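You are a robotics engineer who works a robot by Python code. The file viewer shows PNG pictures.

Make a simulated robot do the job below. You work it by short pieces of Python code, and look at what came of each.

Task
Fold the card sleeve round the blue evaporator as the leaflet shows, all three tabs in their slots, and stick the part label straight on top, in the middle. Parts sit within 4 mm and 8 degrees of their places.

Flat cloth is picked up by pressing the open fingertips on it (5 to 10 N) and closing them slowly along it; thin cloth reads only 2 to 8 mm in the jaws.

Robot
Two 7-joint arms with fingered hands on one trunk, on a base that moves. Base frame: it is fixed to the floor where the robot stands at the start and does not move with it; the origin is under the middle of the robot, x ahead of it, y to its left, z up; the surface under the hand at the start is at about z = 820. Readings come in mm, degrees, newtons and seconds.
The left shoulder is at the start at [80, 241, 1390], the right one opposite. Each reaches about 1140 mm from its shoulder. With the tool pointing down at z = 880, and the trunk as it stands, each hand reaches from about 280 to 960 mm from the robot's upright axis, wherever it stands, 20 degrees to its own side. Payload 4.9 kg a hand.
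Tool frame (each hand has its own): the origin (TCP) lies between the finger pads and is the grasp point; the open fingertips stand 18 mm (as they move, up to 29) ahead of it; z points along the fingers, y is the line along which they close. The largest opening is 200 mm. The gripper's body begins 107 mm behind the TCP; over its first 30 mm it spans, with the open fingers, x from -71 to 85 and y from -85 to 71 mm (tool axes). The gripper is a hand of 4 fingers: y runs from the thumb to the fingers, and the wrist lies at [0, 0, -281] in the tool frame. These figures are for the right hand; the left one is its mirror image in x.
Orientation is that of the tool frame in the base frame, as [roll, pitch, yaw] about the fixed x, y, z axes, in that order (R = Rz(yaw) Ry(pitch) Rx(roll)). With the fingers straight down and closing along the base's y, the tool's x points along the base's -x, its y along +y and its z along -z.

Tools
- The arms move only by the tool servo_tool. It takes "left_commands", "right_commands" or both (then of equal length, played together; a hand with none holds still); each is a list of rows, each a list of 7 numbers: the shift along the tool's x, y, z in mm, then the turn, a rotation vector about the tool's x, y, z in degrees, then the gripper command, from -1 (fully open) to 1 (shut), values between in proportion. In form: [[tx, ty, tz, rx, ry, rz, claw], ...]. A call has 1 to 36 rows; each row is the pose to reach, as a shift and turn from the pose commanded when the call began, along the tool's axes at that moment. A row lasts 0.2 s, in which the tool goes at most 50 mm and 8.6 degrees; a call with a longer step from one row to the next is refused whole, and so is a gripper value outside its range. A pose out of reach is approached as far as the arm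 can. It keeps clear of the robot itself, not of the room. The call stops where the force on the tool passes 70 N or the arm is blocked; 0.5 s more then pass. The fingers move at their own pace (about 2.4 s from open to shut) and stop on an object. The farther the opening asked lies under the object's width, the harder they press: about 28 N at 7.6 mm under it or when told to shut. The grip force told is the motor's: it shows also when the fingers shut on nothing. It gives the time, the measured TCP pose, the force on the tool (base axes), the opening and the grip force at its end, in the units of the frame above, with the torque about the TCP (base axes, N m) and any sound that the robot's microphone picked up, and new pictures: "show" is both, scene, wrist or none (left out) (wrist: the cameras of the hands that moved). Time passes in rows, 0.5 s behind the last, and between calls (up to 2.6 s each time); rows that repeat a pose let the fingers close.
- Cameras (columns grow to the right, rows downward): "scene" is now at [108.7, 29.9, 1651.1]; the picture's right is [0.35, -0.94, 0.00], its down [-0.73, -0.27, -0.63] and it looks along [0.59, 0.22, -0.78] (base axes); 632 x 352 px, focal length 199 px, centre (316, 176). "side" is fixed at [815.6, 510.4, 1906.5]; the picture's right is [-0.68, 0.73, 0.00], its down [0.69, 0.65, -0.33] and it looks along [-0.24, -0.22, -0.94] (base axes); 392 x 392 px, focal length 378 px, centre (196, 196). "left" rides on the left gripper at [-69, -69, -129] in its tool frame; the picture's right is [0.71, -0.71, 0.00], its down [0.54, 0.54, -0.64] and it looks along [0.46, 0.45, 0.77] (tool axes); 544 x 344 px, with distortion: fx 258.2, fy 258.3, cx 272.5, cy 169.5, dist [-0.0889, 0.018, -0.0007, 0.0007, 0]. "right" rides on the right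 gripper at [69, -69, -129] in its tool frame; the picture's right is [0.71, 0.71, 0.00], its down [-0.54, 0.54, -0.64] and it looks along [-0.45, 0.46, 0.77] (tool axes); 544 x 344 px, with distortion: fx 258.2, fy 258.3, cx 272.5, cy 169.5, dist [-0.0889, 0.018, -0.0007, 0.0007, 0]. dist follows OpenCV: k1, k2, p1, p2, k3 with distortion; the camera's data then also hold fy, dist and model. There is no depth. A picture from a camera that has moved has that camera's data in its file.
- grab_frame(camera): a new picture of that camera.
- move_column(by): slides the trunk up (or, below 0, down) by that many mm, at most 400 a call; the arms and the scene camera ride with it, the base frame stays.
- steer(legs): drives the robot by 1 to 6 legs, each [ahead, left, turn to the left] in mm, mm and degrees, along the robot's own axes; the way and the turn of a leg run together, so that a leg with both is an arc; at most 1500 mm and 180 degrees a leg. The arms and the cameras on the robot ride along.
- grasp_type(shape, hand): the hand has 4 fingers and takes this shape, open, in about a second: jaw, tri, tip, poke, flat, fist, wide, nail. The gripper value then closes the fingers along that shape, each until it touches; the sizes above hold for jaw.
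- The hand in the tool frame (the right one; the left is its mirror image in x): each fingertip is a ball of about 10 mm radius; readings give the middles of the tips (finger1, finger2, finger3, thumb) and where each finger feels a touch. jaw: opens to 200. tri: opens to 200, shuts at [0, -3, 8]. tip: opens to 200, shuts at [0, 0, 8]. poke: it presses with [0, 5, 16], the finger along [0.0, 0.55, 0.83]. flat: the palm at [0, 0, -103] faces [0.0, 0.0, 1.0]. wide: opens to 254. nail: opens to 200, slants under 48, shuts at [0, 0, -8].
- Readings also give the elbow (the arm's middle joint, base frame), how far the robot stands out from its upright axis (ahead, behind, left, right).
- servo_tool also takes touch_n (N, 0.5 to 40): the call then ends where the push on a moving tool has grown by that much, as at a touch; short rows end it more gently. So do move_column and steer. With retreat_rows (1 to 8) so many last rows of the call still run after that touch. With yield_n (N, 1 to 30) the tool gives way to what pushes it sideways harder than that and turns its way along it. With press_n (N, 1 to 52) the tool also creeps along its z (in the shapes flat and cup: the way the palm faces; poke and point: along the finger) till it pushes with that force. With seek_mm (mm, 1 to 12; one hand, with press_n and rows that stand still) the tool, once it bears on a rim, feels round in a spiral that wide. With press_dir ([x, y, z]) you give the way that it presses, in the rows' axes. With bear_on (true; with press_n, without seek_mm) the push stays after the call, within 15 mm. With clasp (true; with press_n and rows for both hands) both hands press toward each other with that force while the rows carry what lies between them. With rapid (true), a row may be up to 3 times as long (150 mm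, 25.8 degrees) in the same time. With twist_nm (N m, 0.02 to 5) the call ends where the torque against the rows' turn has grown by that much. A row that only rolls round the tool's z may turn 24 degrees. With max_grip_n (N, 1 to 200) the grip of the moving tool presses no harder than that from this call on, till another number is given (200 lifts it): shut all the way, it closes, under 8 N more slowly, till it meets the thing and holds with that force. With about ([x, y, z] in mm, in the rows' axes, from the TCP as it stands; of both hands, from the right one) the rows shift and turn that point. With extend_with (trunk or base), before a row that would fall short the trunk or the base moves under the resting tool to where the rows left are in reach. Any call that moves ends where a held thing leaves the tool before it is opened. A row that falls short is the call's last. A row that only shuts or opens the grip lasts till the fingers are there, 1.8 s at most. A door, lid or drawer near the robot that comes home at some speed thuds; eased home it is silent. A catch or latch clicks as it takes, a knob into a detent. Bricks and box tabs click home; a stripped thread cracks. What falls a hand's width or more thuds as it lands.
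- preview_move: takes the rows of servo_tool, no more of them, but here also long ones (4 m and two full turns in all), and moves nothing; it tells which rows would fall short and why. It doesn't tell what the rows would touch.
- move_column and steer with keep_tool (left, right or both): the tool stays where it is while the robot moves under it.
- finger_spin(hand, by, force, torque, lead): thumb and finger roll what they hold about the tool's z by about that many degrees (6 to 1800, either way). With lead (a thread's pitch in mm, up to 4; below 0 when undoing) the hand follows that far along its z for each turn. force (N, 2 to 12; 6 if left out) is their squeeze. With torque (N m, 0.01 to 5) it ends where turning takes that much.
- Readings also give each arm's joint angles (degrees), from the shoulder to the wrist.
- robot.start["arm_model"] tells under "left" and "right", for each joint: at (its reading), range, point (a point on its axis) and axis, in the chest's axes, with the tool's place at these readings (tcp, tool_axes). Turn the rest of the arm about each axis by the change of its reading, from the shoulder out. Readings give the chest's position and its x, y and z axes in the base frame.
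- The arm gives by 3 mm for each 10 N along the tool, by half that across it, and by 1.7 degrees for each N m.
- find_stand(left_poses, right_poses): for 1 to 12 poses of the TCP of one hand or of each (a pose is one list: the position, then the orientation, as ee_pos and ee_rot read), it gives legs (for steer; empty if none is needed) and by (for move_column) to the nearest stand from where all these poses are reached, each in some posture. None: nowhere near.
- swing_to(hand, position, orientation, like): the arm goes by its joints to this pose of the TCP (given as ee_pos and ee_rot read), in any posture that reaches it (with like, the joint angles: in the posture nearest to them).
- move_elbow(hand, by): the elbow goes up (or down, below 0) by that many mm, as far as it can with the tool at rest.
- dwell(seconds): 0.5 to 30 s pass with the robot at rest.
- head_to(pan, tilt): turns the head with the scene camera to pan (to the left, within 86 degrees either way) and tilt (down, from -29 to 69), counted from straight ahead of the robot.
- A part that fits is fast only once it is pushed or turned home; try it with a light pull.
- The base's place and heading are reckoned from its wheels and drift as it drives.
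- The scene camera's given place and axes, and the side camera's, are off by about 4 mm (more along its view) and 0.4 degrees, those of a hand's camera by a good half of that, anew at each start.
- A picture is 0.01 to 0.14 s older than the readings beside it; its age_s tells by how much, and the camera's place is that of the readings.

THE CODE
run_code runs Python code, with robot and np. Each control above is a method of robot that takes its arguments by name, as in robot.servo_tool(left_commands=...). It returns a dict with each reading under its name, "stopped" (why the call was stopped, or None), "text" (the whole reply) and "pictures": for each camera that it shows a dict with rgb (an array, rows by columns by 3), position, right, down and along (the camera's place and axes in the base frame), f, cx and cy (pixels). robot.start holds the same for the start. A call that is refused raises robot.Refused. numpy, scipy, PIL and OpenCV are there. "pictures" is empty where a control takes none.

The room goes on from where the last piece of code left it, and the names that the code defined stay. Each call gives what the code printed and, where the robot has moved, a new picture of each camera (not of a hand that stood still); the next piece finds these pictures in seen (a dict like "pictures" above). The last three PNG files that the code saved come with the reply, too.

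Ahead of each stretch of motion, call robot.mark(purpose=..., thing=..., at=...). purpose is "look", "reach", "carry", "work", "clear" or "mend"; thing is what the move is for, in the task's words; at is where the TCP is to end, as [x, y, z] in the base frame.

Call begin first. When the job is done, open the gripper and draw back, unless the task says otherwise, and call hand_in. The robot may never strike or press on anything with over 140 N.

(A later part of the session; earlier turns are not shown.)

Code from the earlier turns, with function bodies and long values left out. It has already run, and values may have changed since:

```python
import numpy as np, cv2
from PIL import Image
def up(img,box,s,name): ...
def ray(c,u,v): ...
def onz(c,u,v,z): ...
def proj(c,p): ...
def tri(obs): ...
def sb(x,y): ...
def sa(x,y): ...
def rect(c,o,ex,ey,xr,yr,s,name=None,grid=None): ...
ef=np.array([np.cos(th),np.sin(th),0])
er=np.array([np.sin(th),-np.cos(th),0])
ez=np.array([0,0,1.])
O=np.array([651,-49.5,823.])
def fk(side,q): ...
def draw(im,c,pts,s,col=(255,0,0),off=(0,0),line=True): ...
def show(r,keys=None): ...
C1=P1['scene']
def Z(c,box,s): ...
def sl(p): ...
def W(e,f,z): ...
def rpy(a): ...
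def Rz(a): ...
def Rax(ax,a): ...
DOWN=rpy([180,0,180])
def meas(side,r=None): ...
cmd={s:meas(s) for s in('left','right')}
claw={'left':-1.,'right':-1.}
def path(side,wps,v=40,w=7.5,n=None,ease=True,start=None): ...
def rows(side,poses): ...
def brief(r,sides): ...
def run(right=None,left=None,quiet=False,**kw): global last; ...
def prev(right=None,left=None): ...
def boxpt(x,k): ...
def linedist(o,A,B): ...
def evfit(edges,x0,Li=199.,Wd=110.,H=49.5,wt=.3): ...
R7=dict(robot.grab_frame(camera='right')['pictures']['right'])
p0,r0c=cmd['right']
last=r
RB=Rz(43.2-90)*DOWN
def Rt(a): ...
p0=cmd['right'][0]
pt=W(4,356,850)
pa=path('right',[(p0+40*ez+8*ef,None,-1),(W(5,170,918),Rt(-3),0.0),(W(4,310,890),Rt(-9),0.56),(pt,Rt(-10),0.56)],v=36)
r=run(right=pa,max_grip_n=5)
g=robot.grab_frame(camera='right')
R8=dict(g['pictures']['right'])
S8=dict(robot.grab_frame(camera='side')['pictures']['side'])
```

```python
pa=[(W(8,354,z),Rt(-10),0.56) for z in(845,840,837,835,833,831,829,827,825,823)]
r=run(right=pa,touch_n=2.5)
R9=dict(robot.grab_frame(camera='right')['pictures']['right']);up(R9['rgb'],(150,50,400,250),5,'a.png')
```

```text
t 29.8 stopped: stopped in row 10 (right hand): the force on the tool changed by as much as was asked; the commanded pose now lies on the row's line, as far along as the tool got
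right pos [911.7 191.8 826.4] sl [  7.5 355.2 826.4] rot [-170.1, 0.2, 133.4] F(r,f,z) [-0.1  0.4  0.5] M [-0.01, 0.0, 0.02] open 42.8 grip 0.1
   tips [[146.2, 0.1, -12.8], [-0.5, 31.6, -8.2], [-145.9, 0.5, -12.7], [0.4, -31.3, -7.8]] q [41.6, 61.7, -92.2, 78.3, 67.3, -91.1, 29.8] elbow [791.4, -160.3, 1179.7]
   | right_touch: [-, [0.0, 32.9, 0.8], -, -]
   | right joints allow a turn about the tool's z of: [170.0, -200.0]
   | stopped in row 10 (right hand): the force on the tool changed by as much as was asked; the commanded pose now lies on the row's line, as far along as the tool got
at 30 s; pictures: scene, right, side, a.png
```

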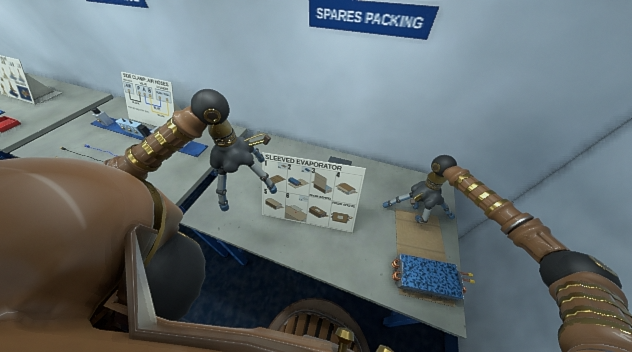

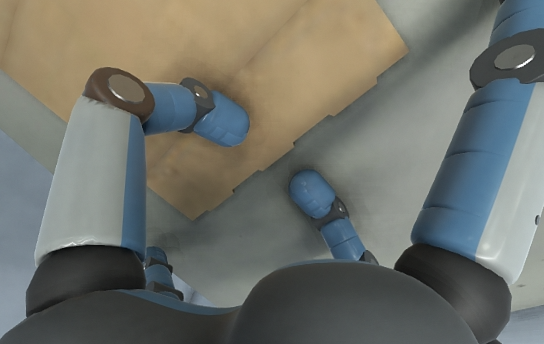

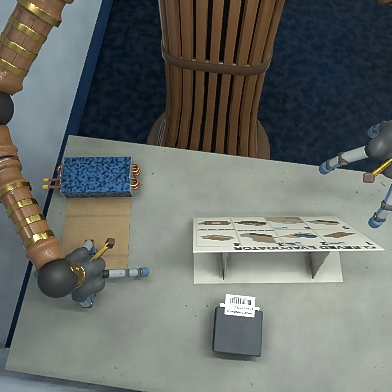

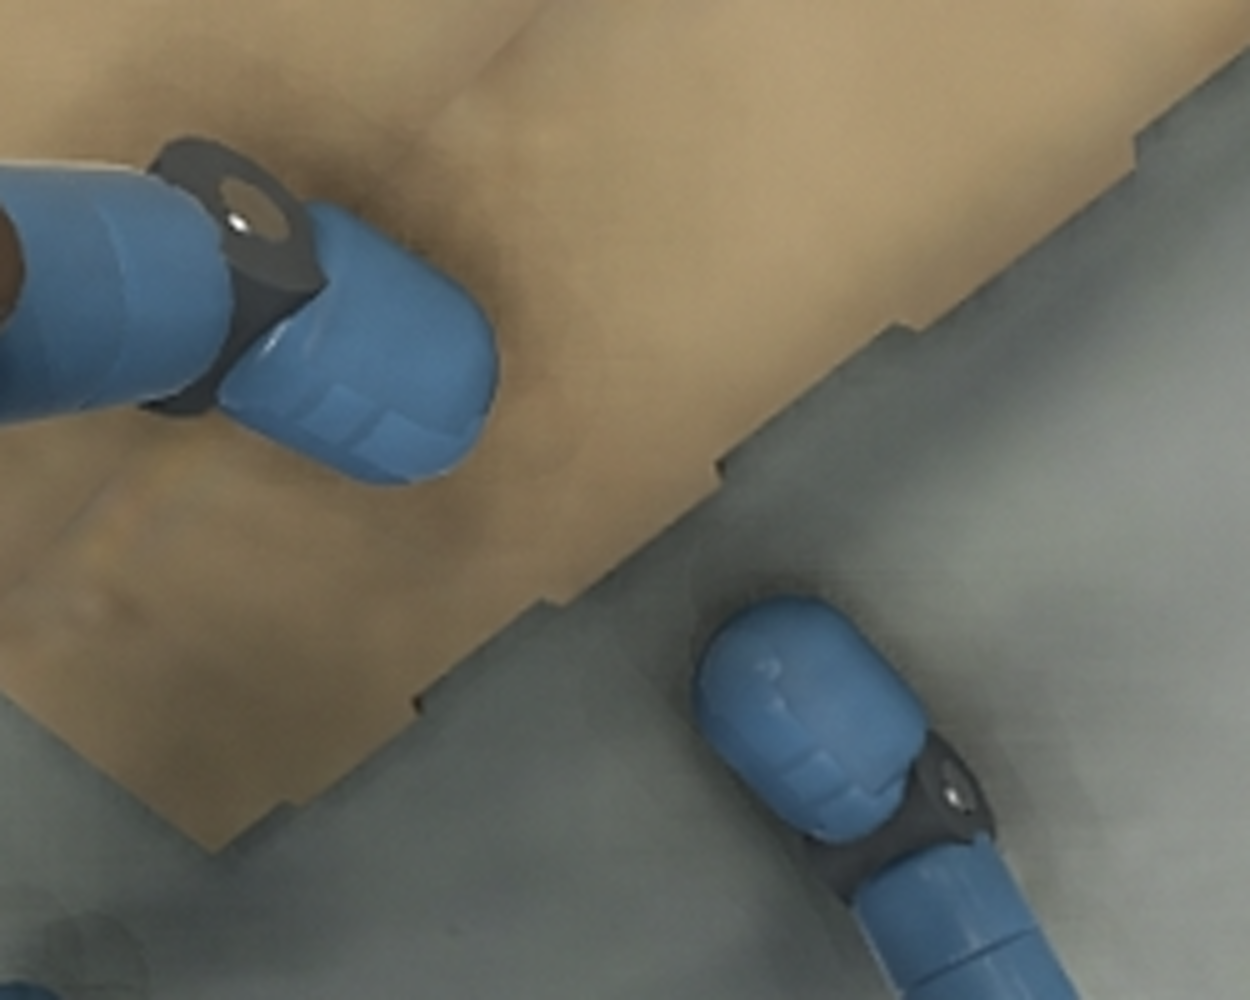

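```python
def tcp_for(pt_tool,world,R_): return np.array(world)-R_.apply(pt_tool)
def tipw(side,i,r=None):
    p,R_=meas(side,r);return p+R_.apply((r or last)[side+'_fingertips'][i])
b2c=np.array([0,31.6,-8.2])
c0=tipw('right',1);print(sl(c0))
robot.mark(purpose='work',thing='card sleeve',at=[float(x) for x in W(8,340,826)])
pa=[(tcp_for(b2c,c0-d*ef,Rt(a)),Rt(a),0.56) for d,a in((2,-8.5),(4.5,-6.5),(7,-5),(8,-5))]
r=run(right=pa,press_n=2.5,press_dir=[0,0.087,0.996])
print(sl(tipw('right',1)),sl(tipw('right',3)))
```

```text
[  8.4 387.7 829. ]
t 31.0 stopped: None
right pos [906.2 186.  825.4] sl [  7.9 347.2 825.4] rot [-175.1, -0.1, 133.0] F(r,f,z) [0.1 0.1 1.7] M [0.05, -0.04, 0.02] open 42.7 grip 0.1
   tips [[146.2, 0.1, -12.8], [0.3, 32.0, -7.9], [-145.9, 0.5, -12.7], [0.4, -31.3, -7.8]] q [46.4, 60.3, -93.7, 85.1, 63.1, -88.2, 32.4] elbow [782.8, -187.0, 1169.6]
   | right_touch: [-, [-1.1, 33.0, 2.7], -, -]
   | right joints allow a turn about the tool's z of: [170.0, -210.0]
[  8.1 379.7 830.5] [  7.  316.7 835.8]
at 31 s; pictures: scene, right, side
```

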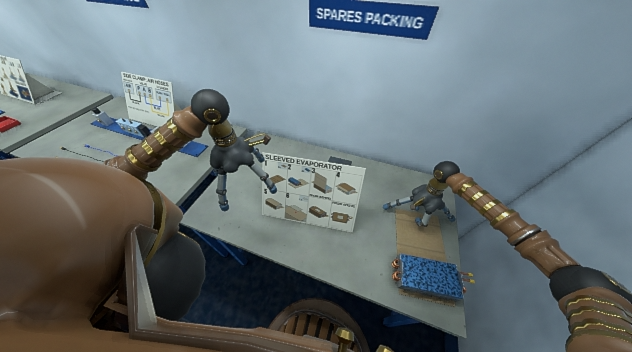

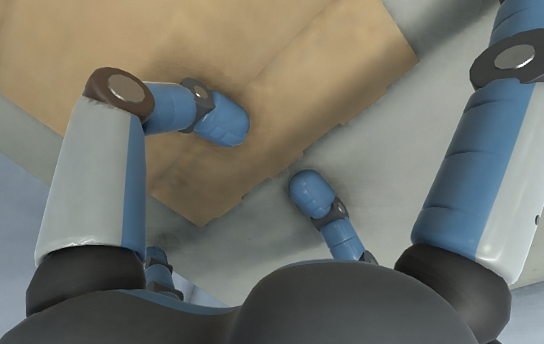

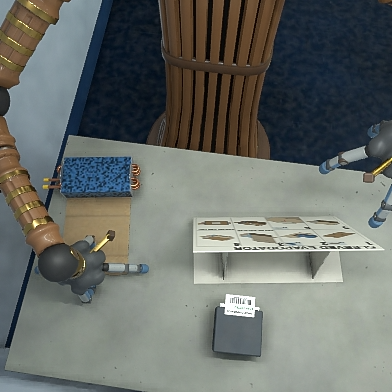

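```python
c0=tipw('right',1)
pa=[(tcp_for(b2c,c0-d*ef-0.3*ez,Rt(a)),Rt(a),0.56) for d,a in((3,-4.3),(6,-3.5),(8,-3.5),(10,-3.5),(12,-3.5),(13.5,-3.5),(15,-3.5),(15,-3.5))]
r=run(right=pa,press_n=2.5,press_dir=[0,0.06,0.998])
print(sl(tipw('right',1)),sl(tipw('right',3)))
R10=dict(robot.grab_frame(camera='right')['pictures']['right']);up(R10['rgb'],(150,50,400,250),5,'a.png')
rect(R10,O,er,ef,(-110,120),(280,420),5,'b.png',grid=10)
```

```text
t 33.1 stopped: None
right pos [896.7 176.4 824.7] sl [  8.2 333.7 824.7] rot [-176.4, 0.4, 133.2] F(r,f,z) [0.1 4.1 2.5] M [0.07, -0.06, -0.01] open 42.5 grip 0.0
   tips [[146.2, 0.1, -12.8], [0.3, 32.6, -6.7], [-145.9, 0.5, -12.7], [0.4, -31.0, -8.4]] q [48.9, 59.7, -95.0, 88.9, 61.3, -88.2, 33.6] elbow [778.8, -205.8, 1162.9]
   | right_touch: [-, [0.6, 27.8, 0.8], -, -]
   | right joints allow a turn about the tool's z of: [170.0, -210.0]
[  8.3 366.6 829.3] [  7.3 303.3 835. ]
at 33 s; pictures: scene, right, side, a.png, b.png
```

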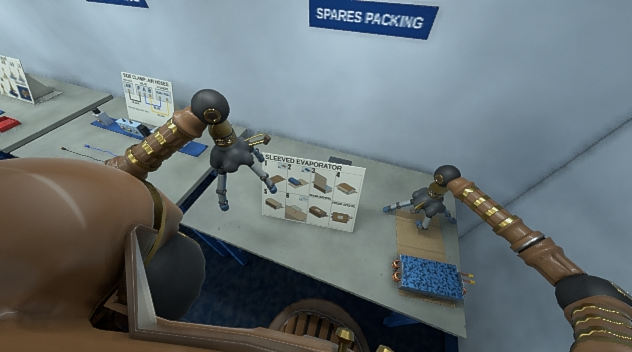

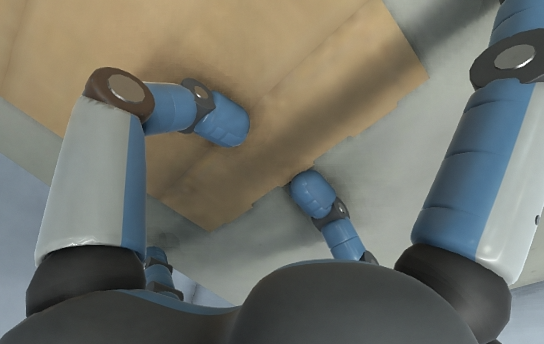

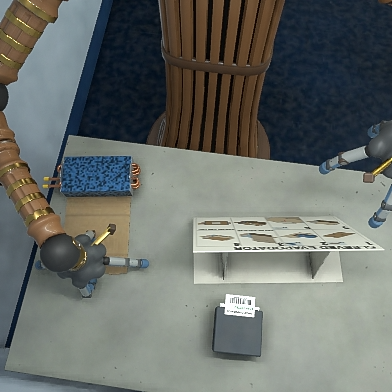

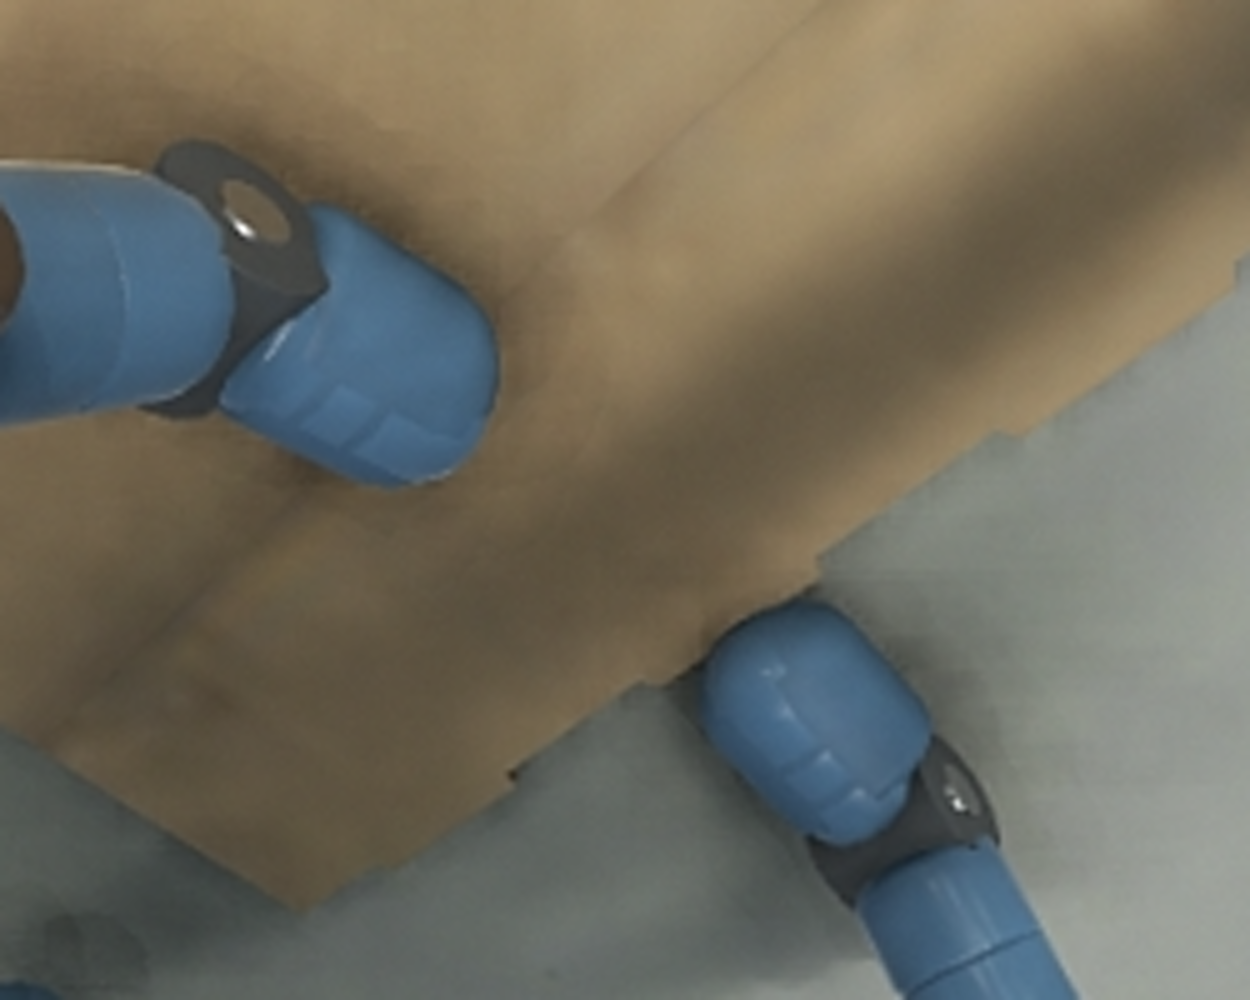

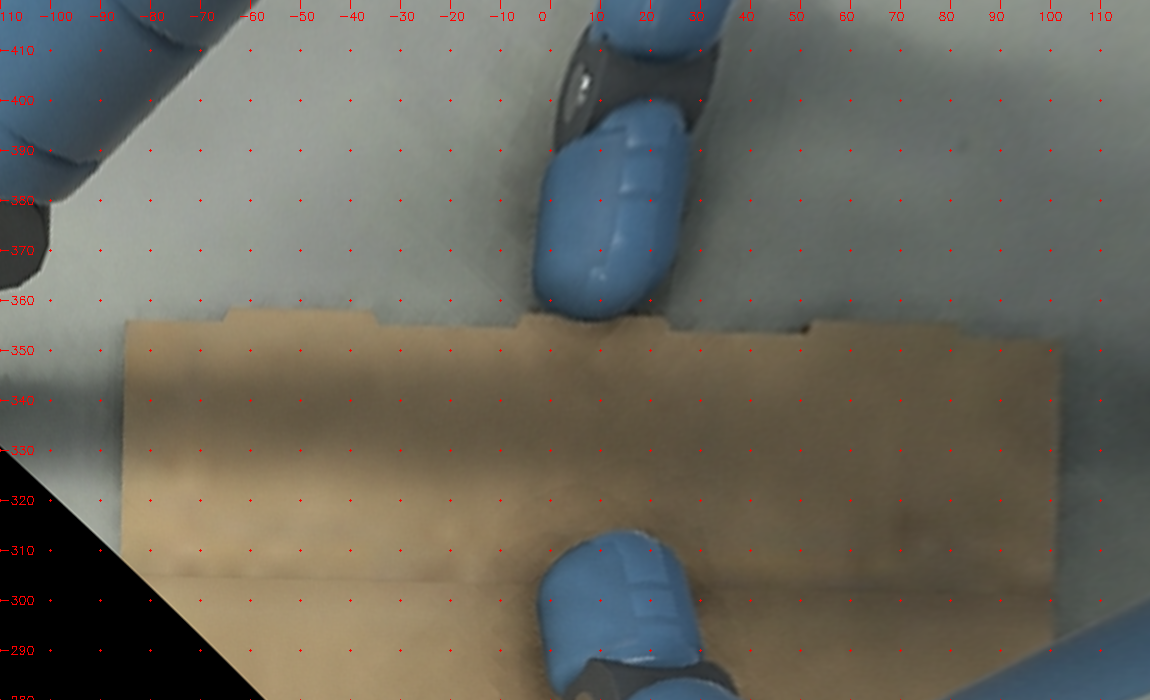

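```python
c0=tipw('right',1);b2c=np.array(last['right_fingertips'][1])
pa=[(tcp_for(b2c,c0-d*ef,Rt(a)),Rt(a),0.56) for d,a in((1,-6.5),(1.6,-10.5),(2.1,-15),(2.5,-19.5),(2.8,-24),(3,-28),(3,-28))]
r=run(right=pa,press_n=1.5,press_dir=[0,0.06,0.998])
print(sl(tipw('right',1)),sl(tipw('right',3)))
R11=dict(robot.grab_frame(camera='right')['pictures']['right']);up(R11['rgb'],(150,50,400,250),5,'a.png')
rect(R11,O,er,ef,(-110,120),(280,420),5,'b.png',grid=10)
```

```text
t 35.0 stopped: None
right pos [896.8 176.1 840.5] sl [  8.5 333.5 840.5] rot [-152.9, 0.2, 133.2] F(r,f,z) [0.1 1.8 9. ] M [0.36, -0.36, -0.03] open 41.4 grip 0.1
   tips [[146.2, 0.1, -12.8], [0.5, 29.4, -9.5], [-145.9, 0.5, -12.7], [0.4, -31.0, -8.4]] q [32.5, 63.2, -89.1, 62.7, 76.1, -103.4, 23.9] elbow [794.6, -92.3, 1191.2]
   | right_touch: [-, [0.6, 58.9, -6.7], -, -]
   | right joints allow a turn about the tool's z of: [150.0, -190.0]
[  8.4 364.  835.6] [  7.7 309.8 862.1]
at 35 s; pictures: scene, right, side, a.png, b.png
```

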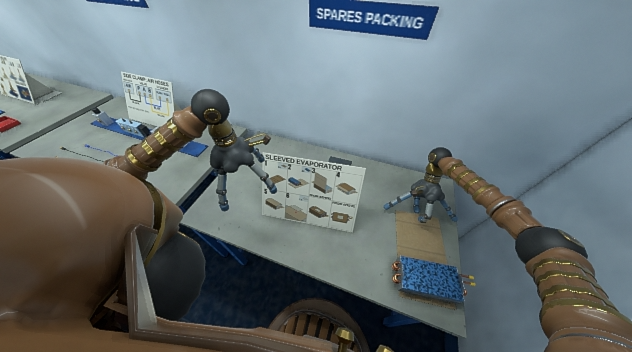

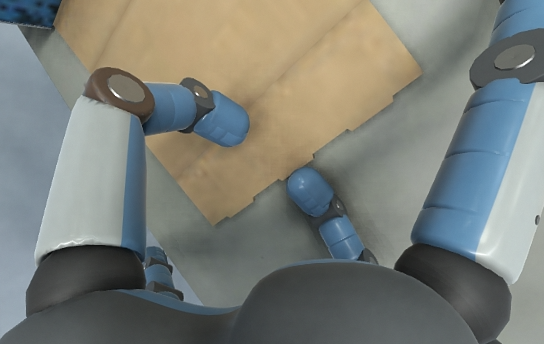

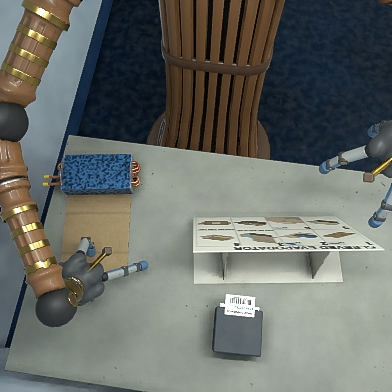

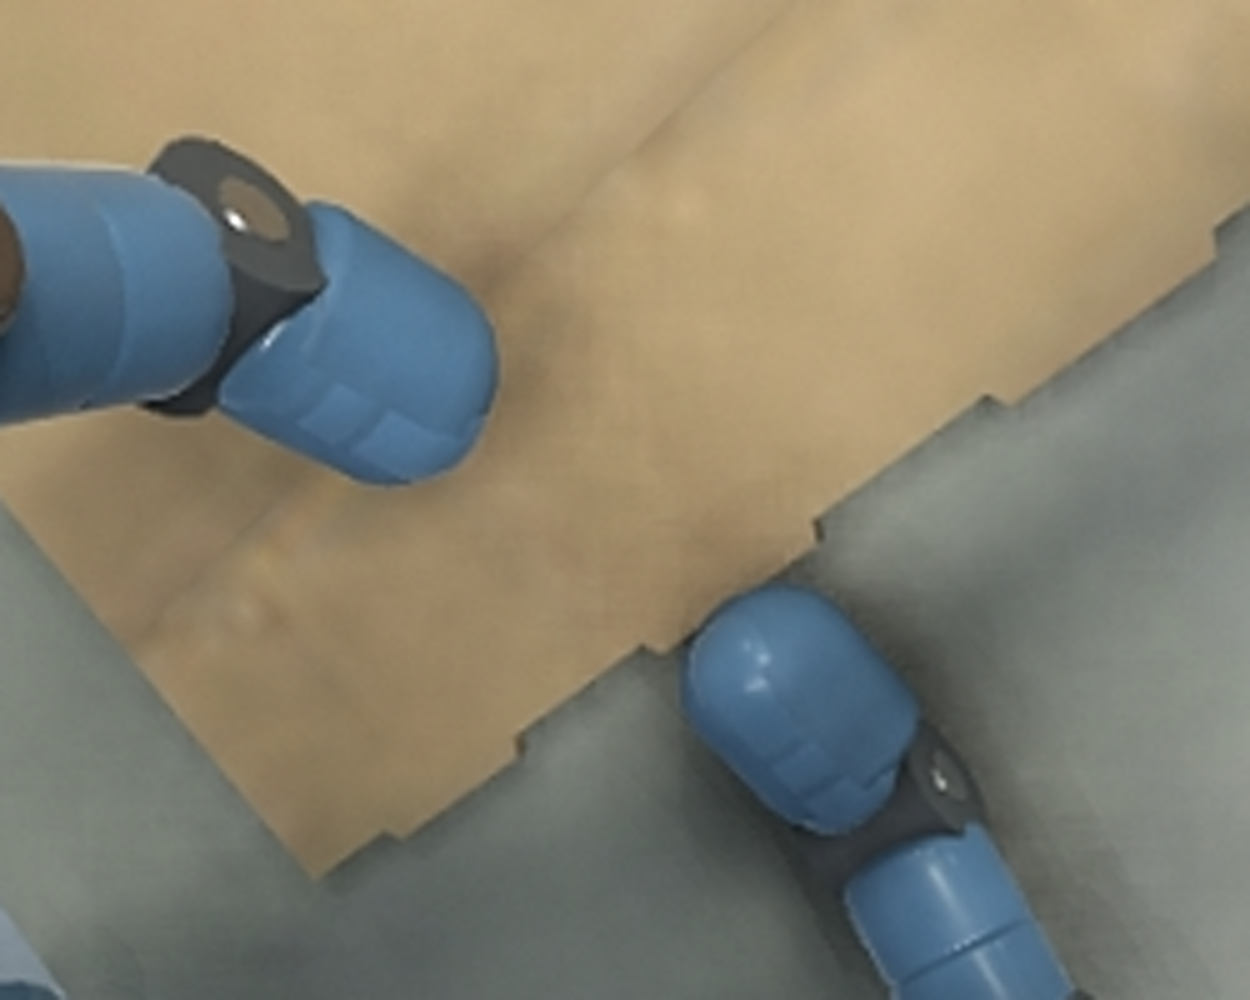

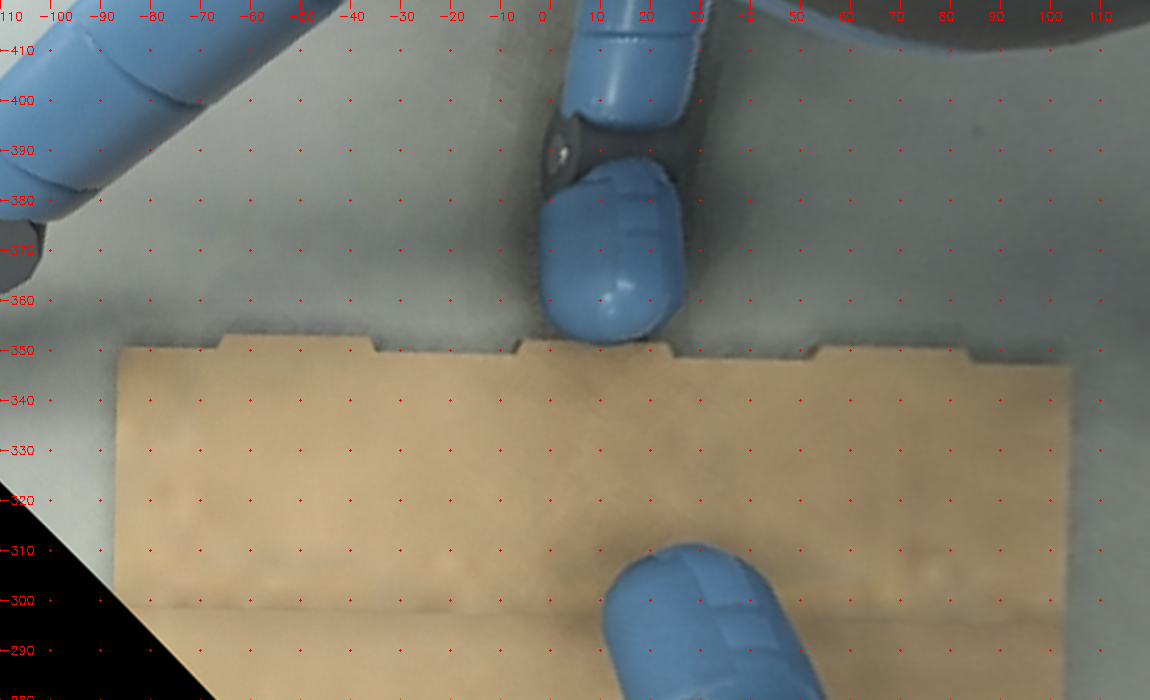

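```python
S11=dict(seen['side'])
a=rect(S8,O,er,ef,(-130,130),(-30,390),2.4,grid=20);b=rect(S11,O,er,ef,(-130,130),(-30,390),2.4,grid=20)
Image.fromarray(np.hstack([a,b])).save('a.png')
a=rect(R11,O,er,ef,(-120,130),(100,390),4,'b.png',grid=10)
g=lambda S:cv2.cvtColor(S['rgb'][163:189,70:126],cv2.COLOR_RGB2GRAY).astype(np.float32)
wm=np.eye(2,3,dtype=np.float32);cv2.findTransformECC(g(S8),g(S11),wm,cv2.MOTION_EUCLIDEAN);print(np.round(wm,3).tolist())
```

```text
[[1.0, -0.004000000189989805, 0.21299999952316284], [0.004000000189989805, 1.0, -2.9030001163482666]]
at 35 s; pictures: a.png, b.png
```

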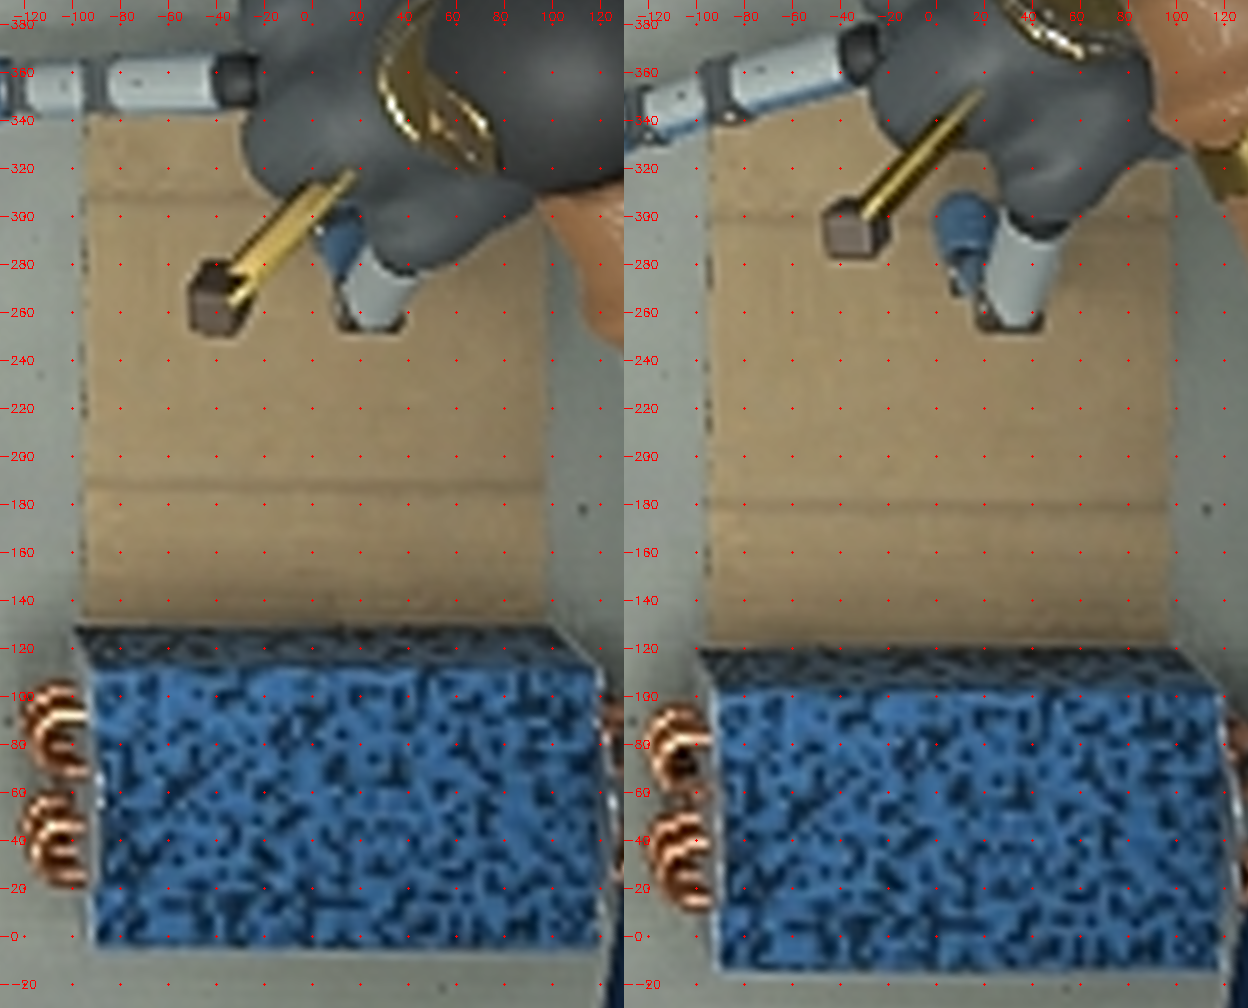

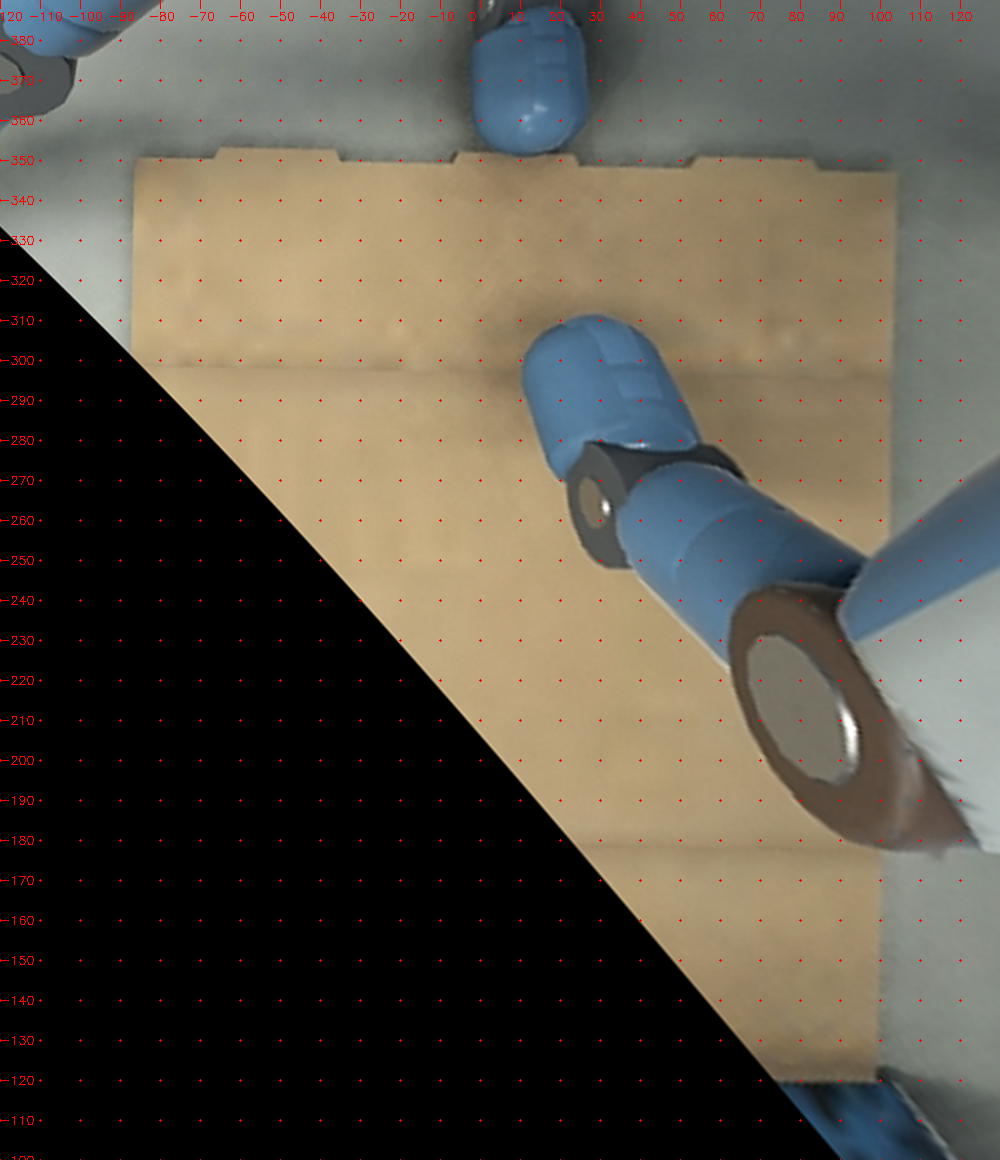

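```python
a=rect(R11,O,er,ef,(60,260),(100,520),2.4,grid=20);b=rect(R8,O,er,ef,(60,260),(100,520),2.4,grid=20)
Image.fromarray(np.hstack([a,b])).save('a.png')
rect(R7,O,er,ef,(60,260),(-100,420),2,'b.png',grid=20)
up(C1['rgb'],(330,260,490,352),6,'c.png')
```

```text
at 35 s; pictures: a.png, b.png, c.png
```

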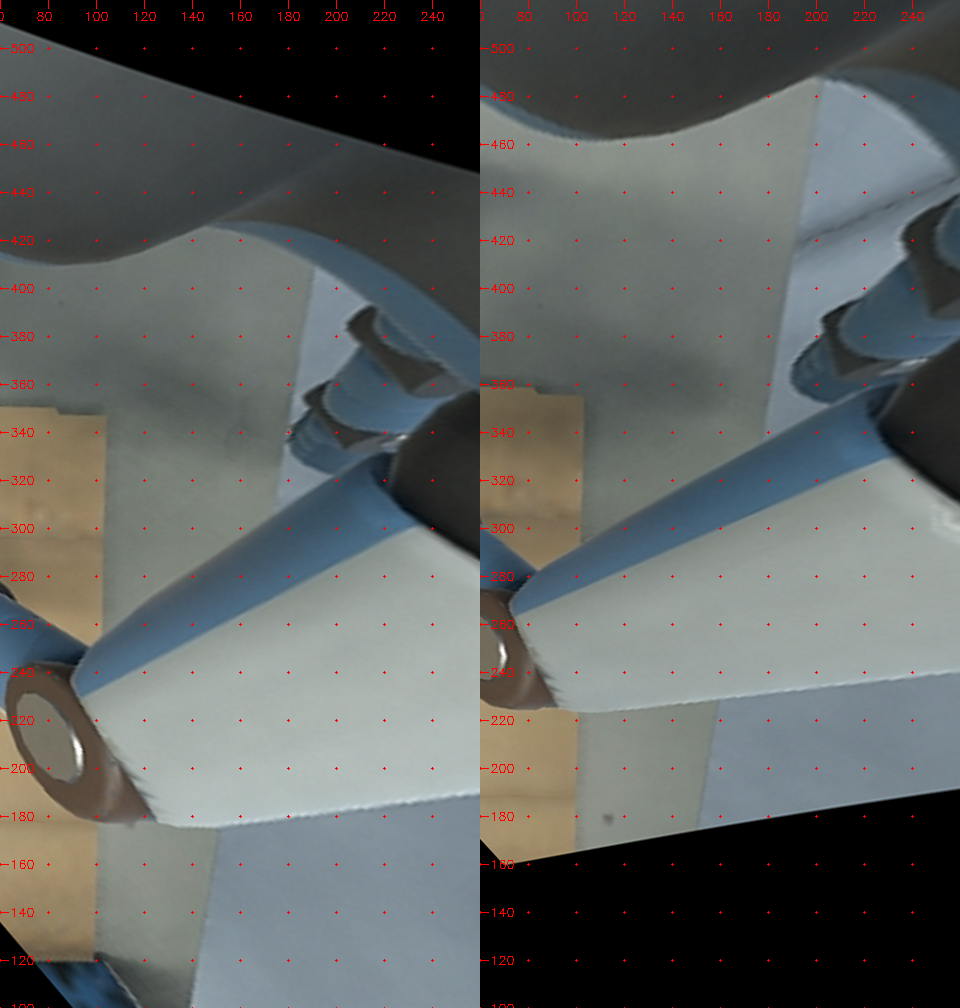

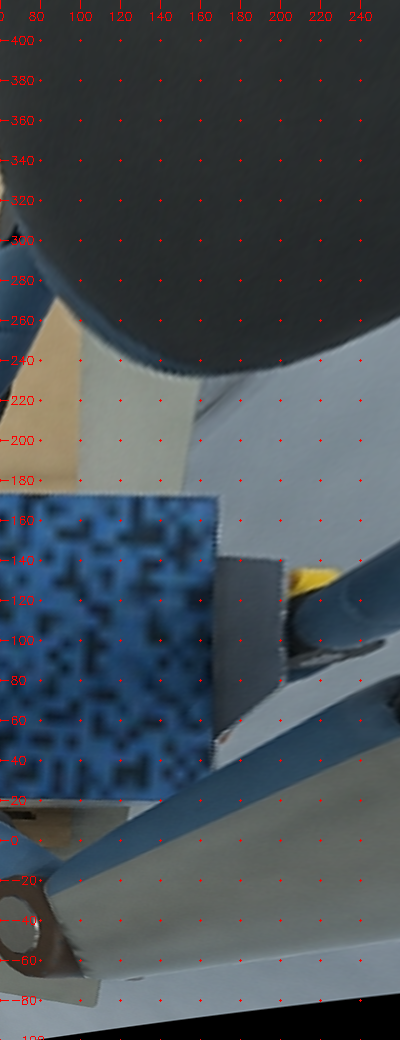

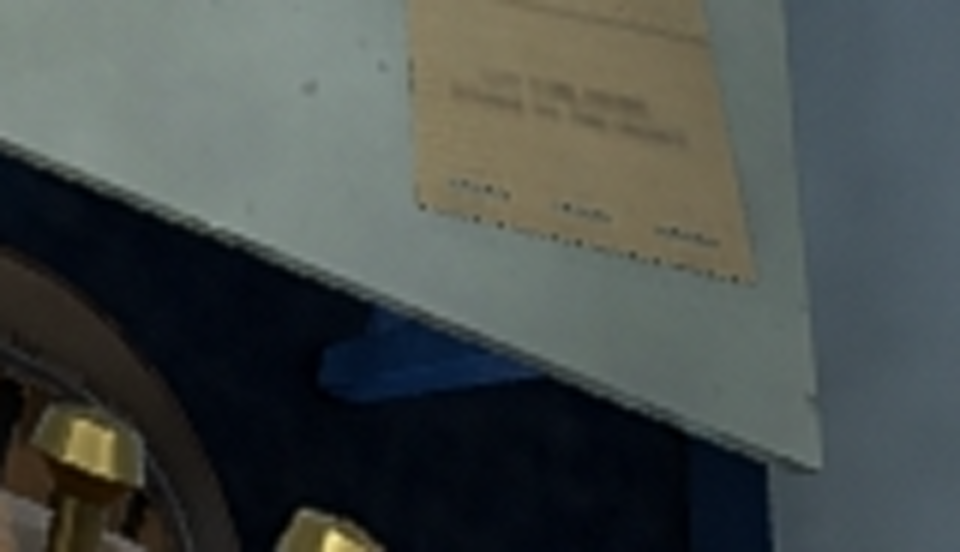

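```python
b2c=np.array([0,31.6,-8.2])
robot.mark(purpose='work',thing='card sleeve',at=[float(x) for x in W(99,283,825)])
pa=path('right',[(tcp_for(b2c,W(8.5,360,840),Rt(-20)),Rt(-20),.56),(tcp_for(b2c,W(9,340,839),Rt(-6)),Rt(-6),.56),(W(9,301.5,826),Rt(0),.56)],v=20,w=7)
r=run(right=pa)
cen=W(3.5,50,0)
p0,r0c=cmd['right']
angs=[0,0,-1,-3.2,-5.8,-8.5,-11.2,-14,-16.7,-19,-20.5,-21]
pa=[(cen+Rz(a).apply(p0-cen),Rz(a)*r0c,.56) for a in angs]
r=run(right=pa,press_n=6)
```

```text
t 36.5 stopped: None
right pos [873.3 153.4 824. ] sl [  8.5 300.9 824. ] rot [-179.5, 0.1, 133.2] F(r,f,z) [1.  1.1 6.2] M [0.04, -0.03, -0.02] open 47.5 grip 4.8
   tips [[146.2, 0.1, -12.8], [-0.1, 32.3, -7.9], [-145.9, 0.5, -12.7], [0.4, -31.0, -8.4]] q [55.6, 57.5, -97.6, 97.4, 57.0, -88.0, 36.0] elbow [758.9, -243.7, 1146.8]
   | right_touch: [-, [0.4, 30.3, 1.4], -, [0.9, -25.4, 1.9]]
   | right joints allow a turn about the tool's z of: [170.0, -220.0]
t 37.9 stopped: stopped in row 5 (right hand): the held thing left the tool; the commanded pose is now the measured one
right pos [874.6 149.2 824. ] sl [ 12.4 298.9 824. ] rot [-179.1, 0.2, 132.5] F(r,f,z) [-0.1 -0.   2.4] M [0.05, -0.05, 0.01] open 43.8 grip 0.1
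   tips [[144.1, 0.8, -11.2], [-0.1, 30.6, -9.0], [-148.0, 0.5, -14.0], [0.4, -31.6, -8.0]] q [55.9, 57.4, -97.4, 97.3, 57.0, -88.5, 36.1] elbow [762.1, -246.3, 1145.0]
   | right_touch: [-, [-0.1, 29.5, 1.0], -, -]
   | right joints allow a turn about the tool's z of: [170.0, -220.0]
   | stopped in row 5 (right hand): the held thing left the tool; the commanded pose is now the measured one
at 38 s; pictures: scene, right, side
```

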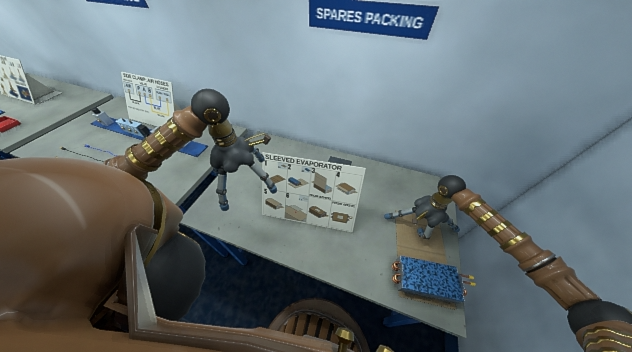

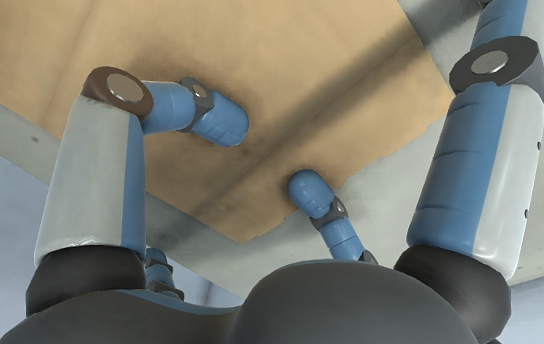

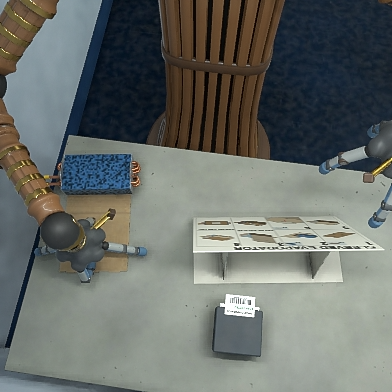

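```python
c0=tipw('right',1)
angs=[0,-1,-3,-5.5,-8.2,-11,-13.7,-16.2,-18.3,-19.7,-20.3]
pa=[]
for i,a in enumerate(angs):
    R_=Rz(a-.7)*Rt(-min(4,2+2*i));pa.append((tcp_for(b2c,cen+Rz(a).apply(c0-cen)-0.6*ez,R_),R_,.56))
r=run(right=pa,press_n=5)
R12=dict(robot.grab_frame(camera='right')['pictures']['right']);S12=dict(robot.grab_frame(camera='side')['pictures']['side'])
a=rect(R12,O,er,ef,(-40,260),(100,420),2.2,grid=20);b=rect(S12,O,er,ef,(-140,260),(-60,420),2.2*320/480,grid=40)
h=min(a.shape[0],b.shape[0]);Image.fromarray(np.hstack([a[:h],b[:h]])).save('a.png')
```

```text
t 40.4 stopped: None
right pos [920.   74.2 826.7] sl [ 97.9 279.4 826.7] rot [-176.2, 0.0, 112.9] F(r,f,z) [-2.4  0.4  4.7] M [0.06, -0.12, 0.06] open 42.6 grip 0.1
   tips [[144.9, 0.0, -12.0], [-0.3, 32.5, -6.8], [-145.4, 1.1, -13.1], [0.1, -31.2, -8.4]] q [62.6, 55.7, -93.5, 93.8, 58.1, -91.8, 44.1] elbow [740.2, -286.8, 1136.3]
   | right_touch: [-, [3.7, 26.2, 2.8], -, -]
   | right joints allow a turn about the tool's z of: [160.0, -220.0]
at 40 s; pictures: scene, right, side, a.png
```

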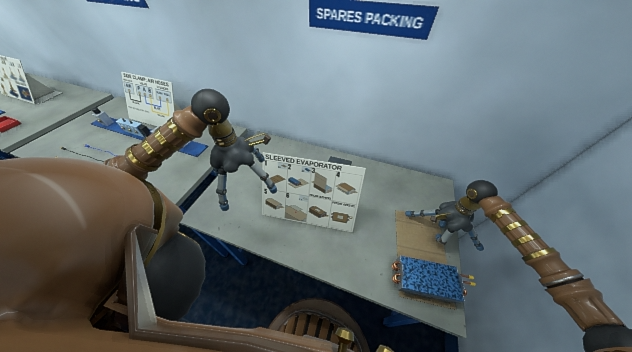

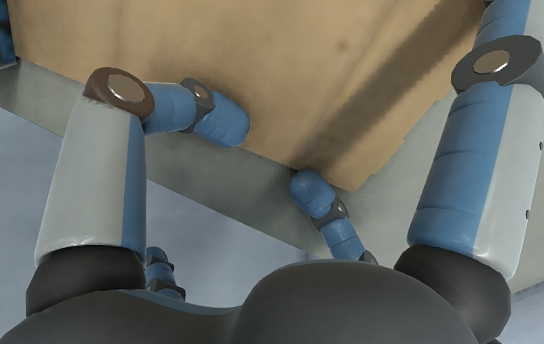

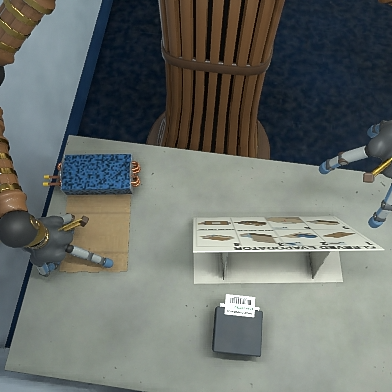

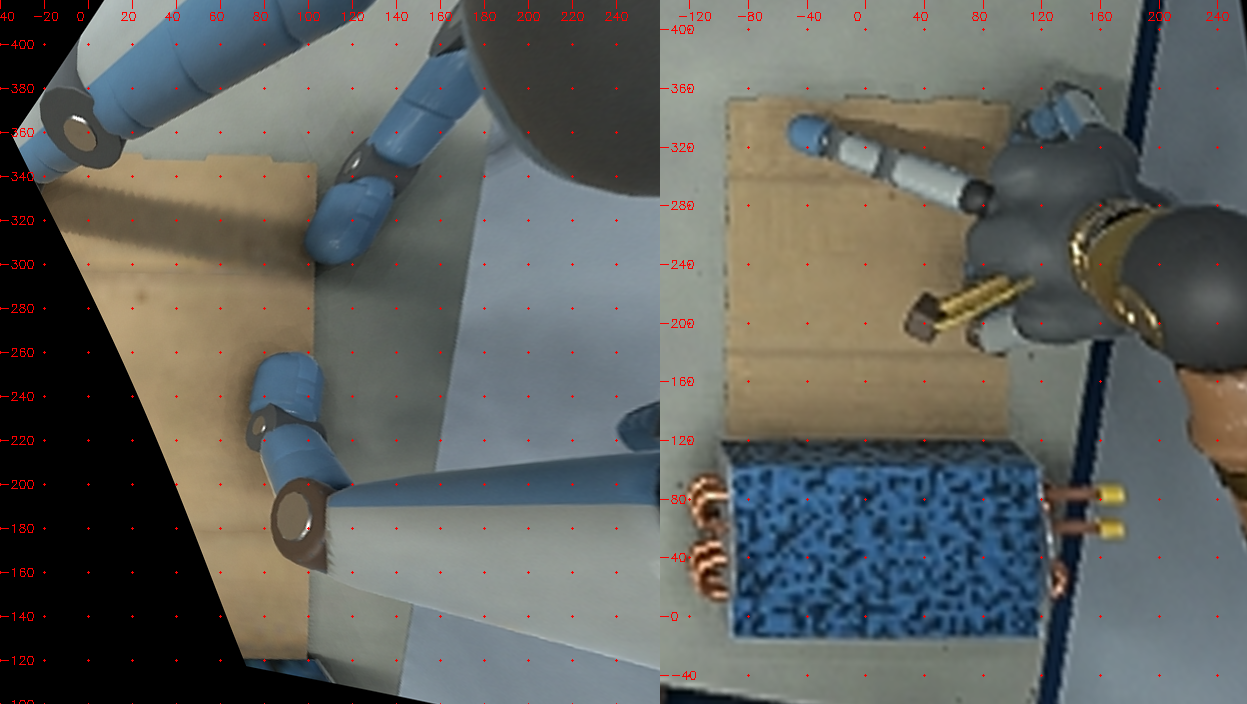

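```python
f1c=np.array([145.5,0,-12.5])
Rq=Rax(ef,-8)*Rt(0)
robot.mark(purpose='mend',thing='card sleeve',at=[float(x) for x in tcp_for(f1c,W(16,350,830),Rz(-21.5)*Rq)])
p0,r0c=cmd['right']
pa=path('right',[(p0+12*ez-8*er+4*ef,Rz(-17)*Rax(ef,-1)*Rt(-3),.56),(tcp_for(f1c,W(-99,335,842),Rz(-1)*Rq),Rz(-1)*Rq,.56),(tcp_for(f1c,W(-106,335,831.5),Rq),Rq,.56)],v=22,w=6)
r=run(right=pa)
print(sl(tipw('right',0)))
```

```text
t 42.0 stopped: None
right pos [918.4 152.3 839.1] sl [ 40.6 332.5 839.1] rot [-179.6, 7.9, 132.7] F(r,f,z) [ 1.4 -0.9 -0.1] M [-0.01, 0.0, 0.0] open 47.2 grip 0.1
   tips [[144.9, 0.0, -12.0], [0.2, 32.9, -8.0], [-145.4, 1.1, -13.1], [0.1, -31.2, -8.4]] q [50.8, 60.1, -95.8, 93.0, 53.6, -91.4, 36.6] elbow [777.3, -218.3, 1164.1]
   | right joints allow a turn about the tool's z of: [170.0, -220.0]
[-104.5  335.9  831.1]
at 42 s; pictures: scene, right, side
```

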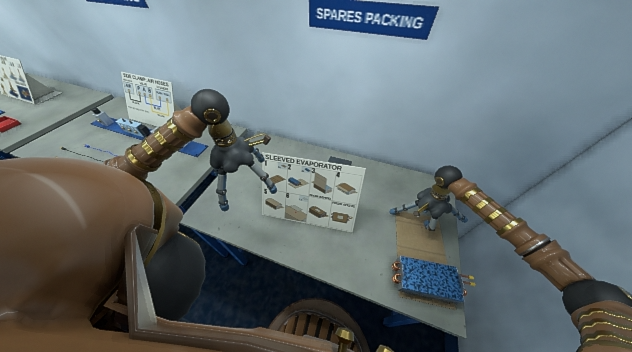

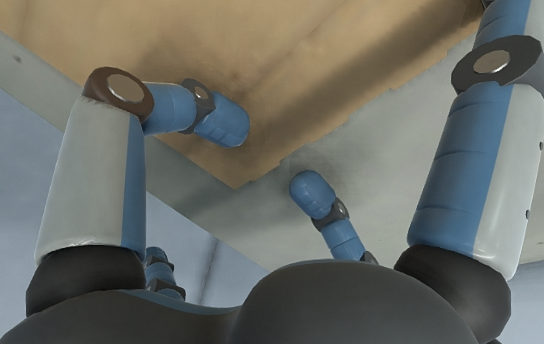

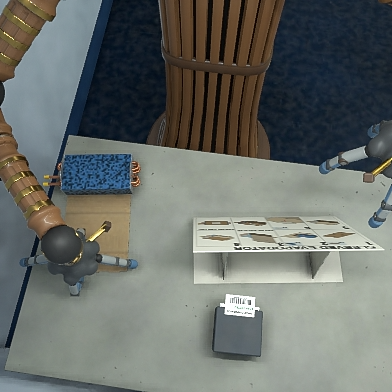

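```python
cen=W(6,58,0);c0=W(-94,335,829.8)
pts=[(W(-104,335,830),0),(W(-99,335,829.8),0)]+[(cen+Rz(a).apply(c0-cen),a) for a in(0,-1.3,-3.2,-5.6,-8.2,-10.9,-13.6,-16.2,-18.5,-20.3,-21.5)]
pa=[(tcp_for(f1c,p,Rz(a)*Rq),Rz(a)*Rq,.56) for p,a in pts]
r=run(right=pa,press_n=2,press_dir=[float(x) for x in cmd['right'][1].inv().apply([0,0,-1])])
print(sl(tipw('right',0)))
R13=dict(robot.grab_frame(camera='right')['pictures']['right']);S13=dict(robot.grab_frame(camera='side')['pictures']['side'])
a=rect(R13,O,er,ef,(-40,260),(100,420),2.2,grid=20);b=rect(S13,O,er,ef,(-140,260),(-60,420),2.2*320/480,grid=40)
h=min(a.shape[0],b.shape[0]);Image.fromarray(np.hstack([a[:h],b[:h]])).save('a.png')
```

```text
t 45.1 stopped: None
right pos [968.   47.1 834.2] sl [150.7 295.1 834.2] rot [180.0, 8.2, 111.2] F(r,f,z) [ 0.7  0.  -1. ] M [0.01, 0.01, -0.02] open 43.8 grip 0.0
   tips [[150.7, -0.6, -17.3], [0.2, 32.9, -8.0], [-145.4, 1.1, -13.1], [0.1, -31.2, -8.4]] q [61.1, 57.4, -92.8, 91.2, 51.6, -93.7, 44.5] elbow [750.8, -281.3, 1147.8]
   | right joints allow a turn about the tool's z of: [160.0, -230.0]
[ 10.7 353.3 829.8]
at 45 s; pictures: scene, right, side, a.png
```

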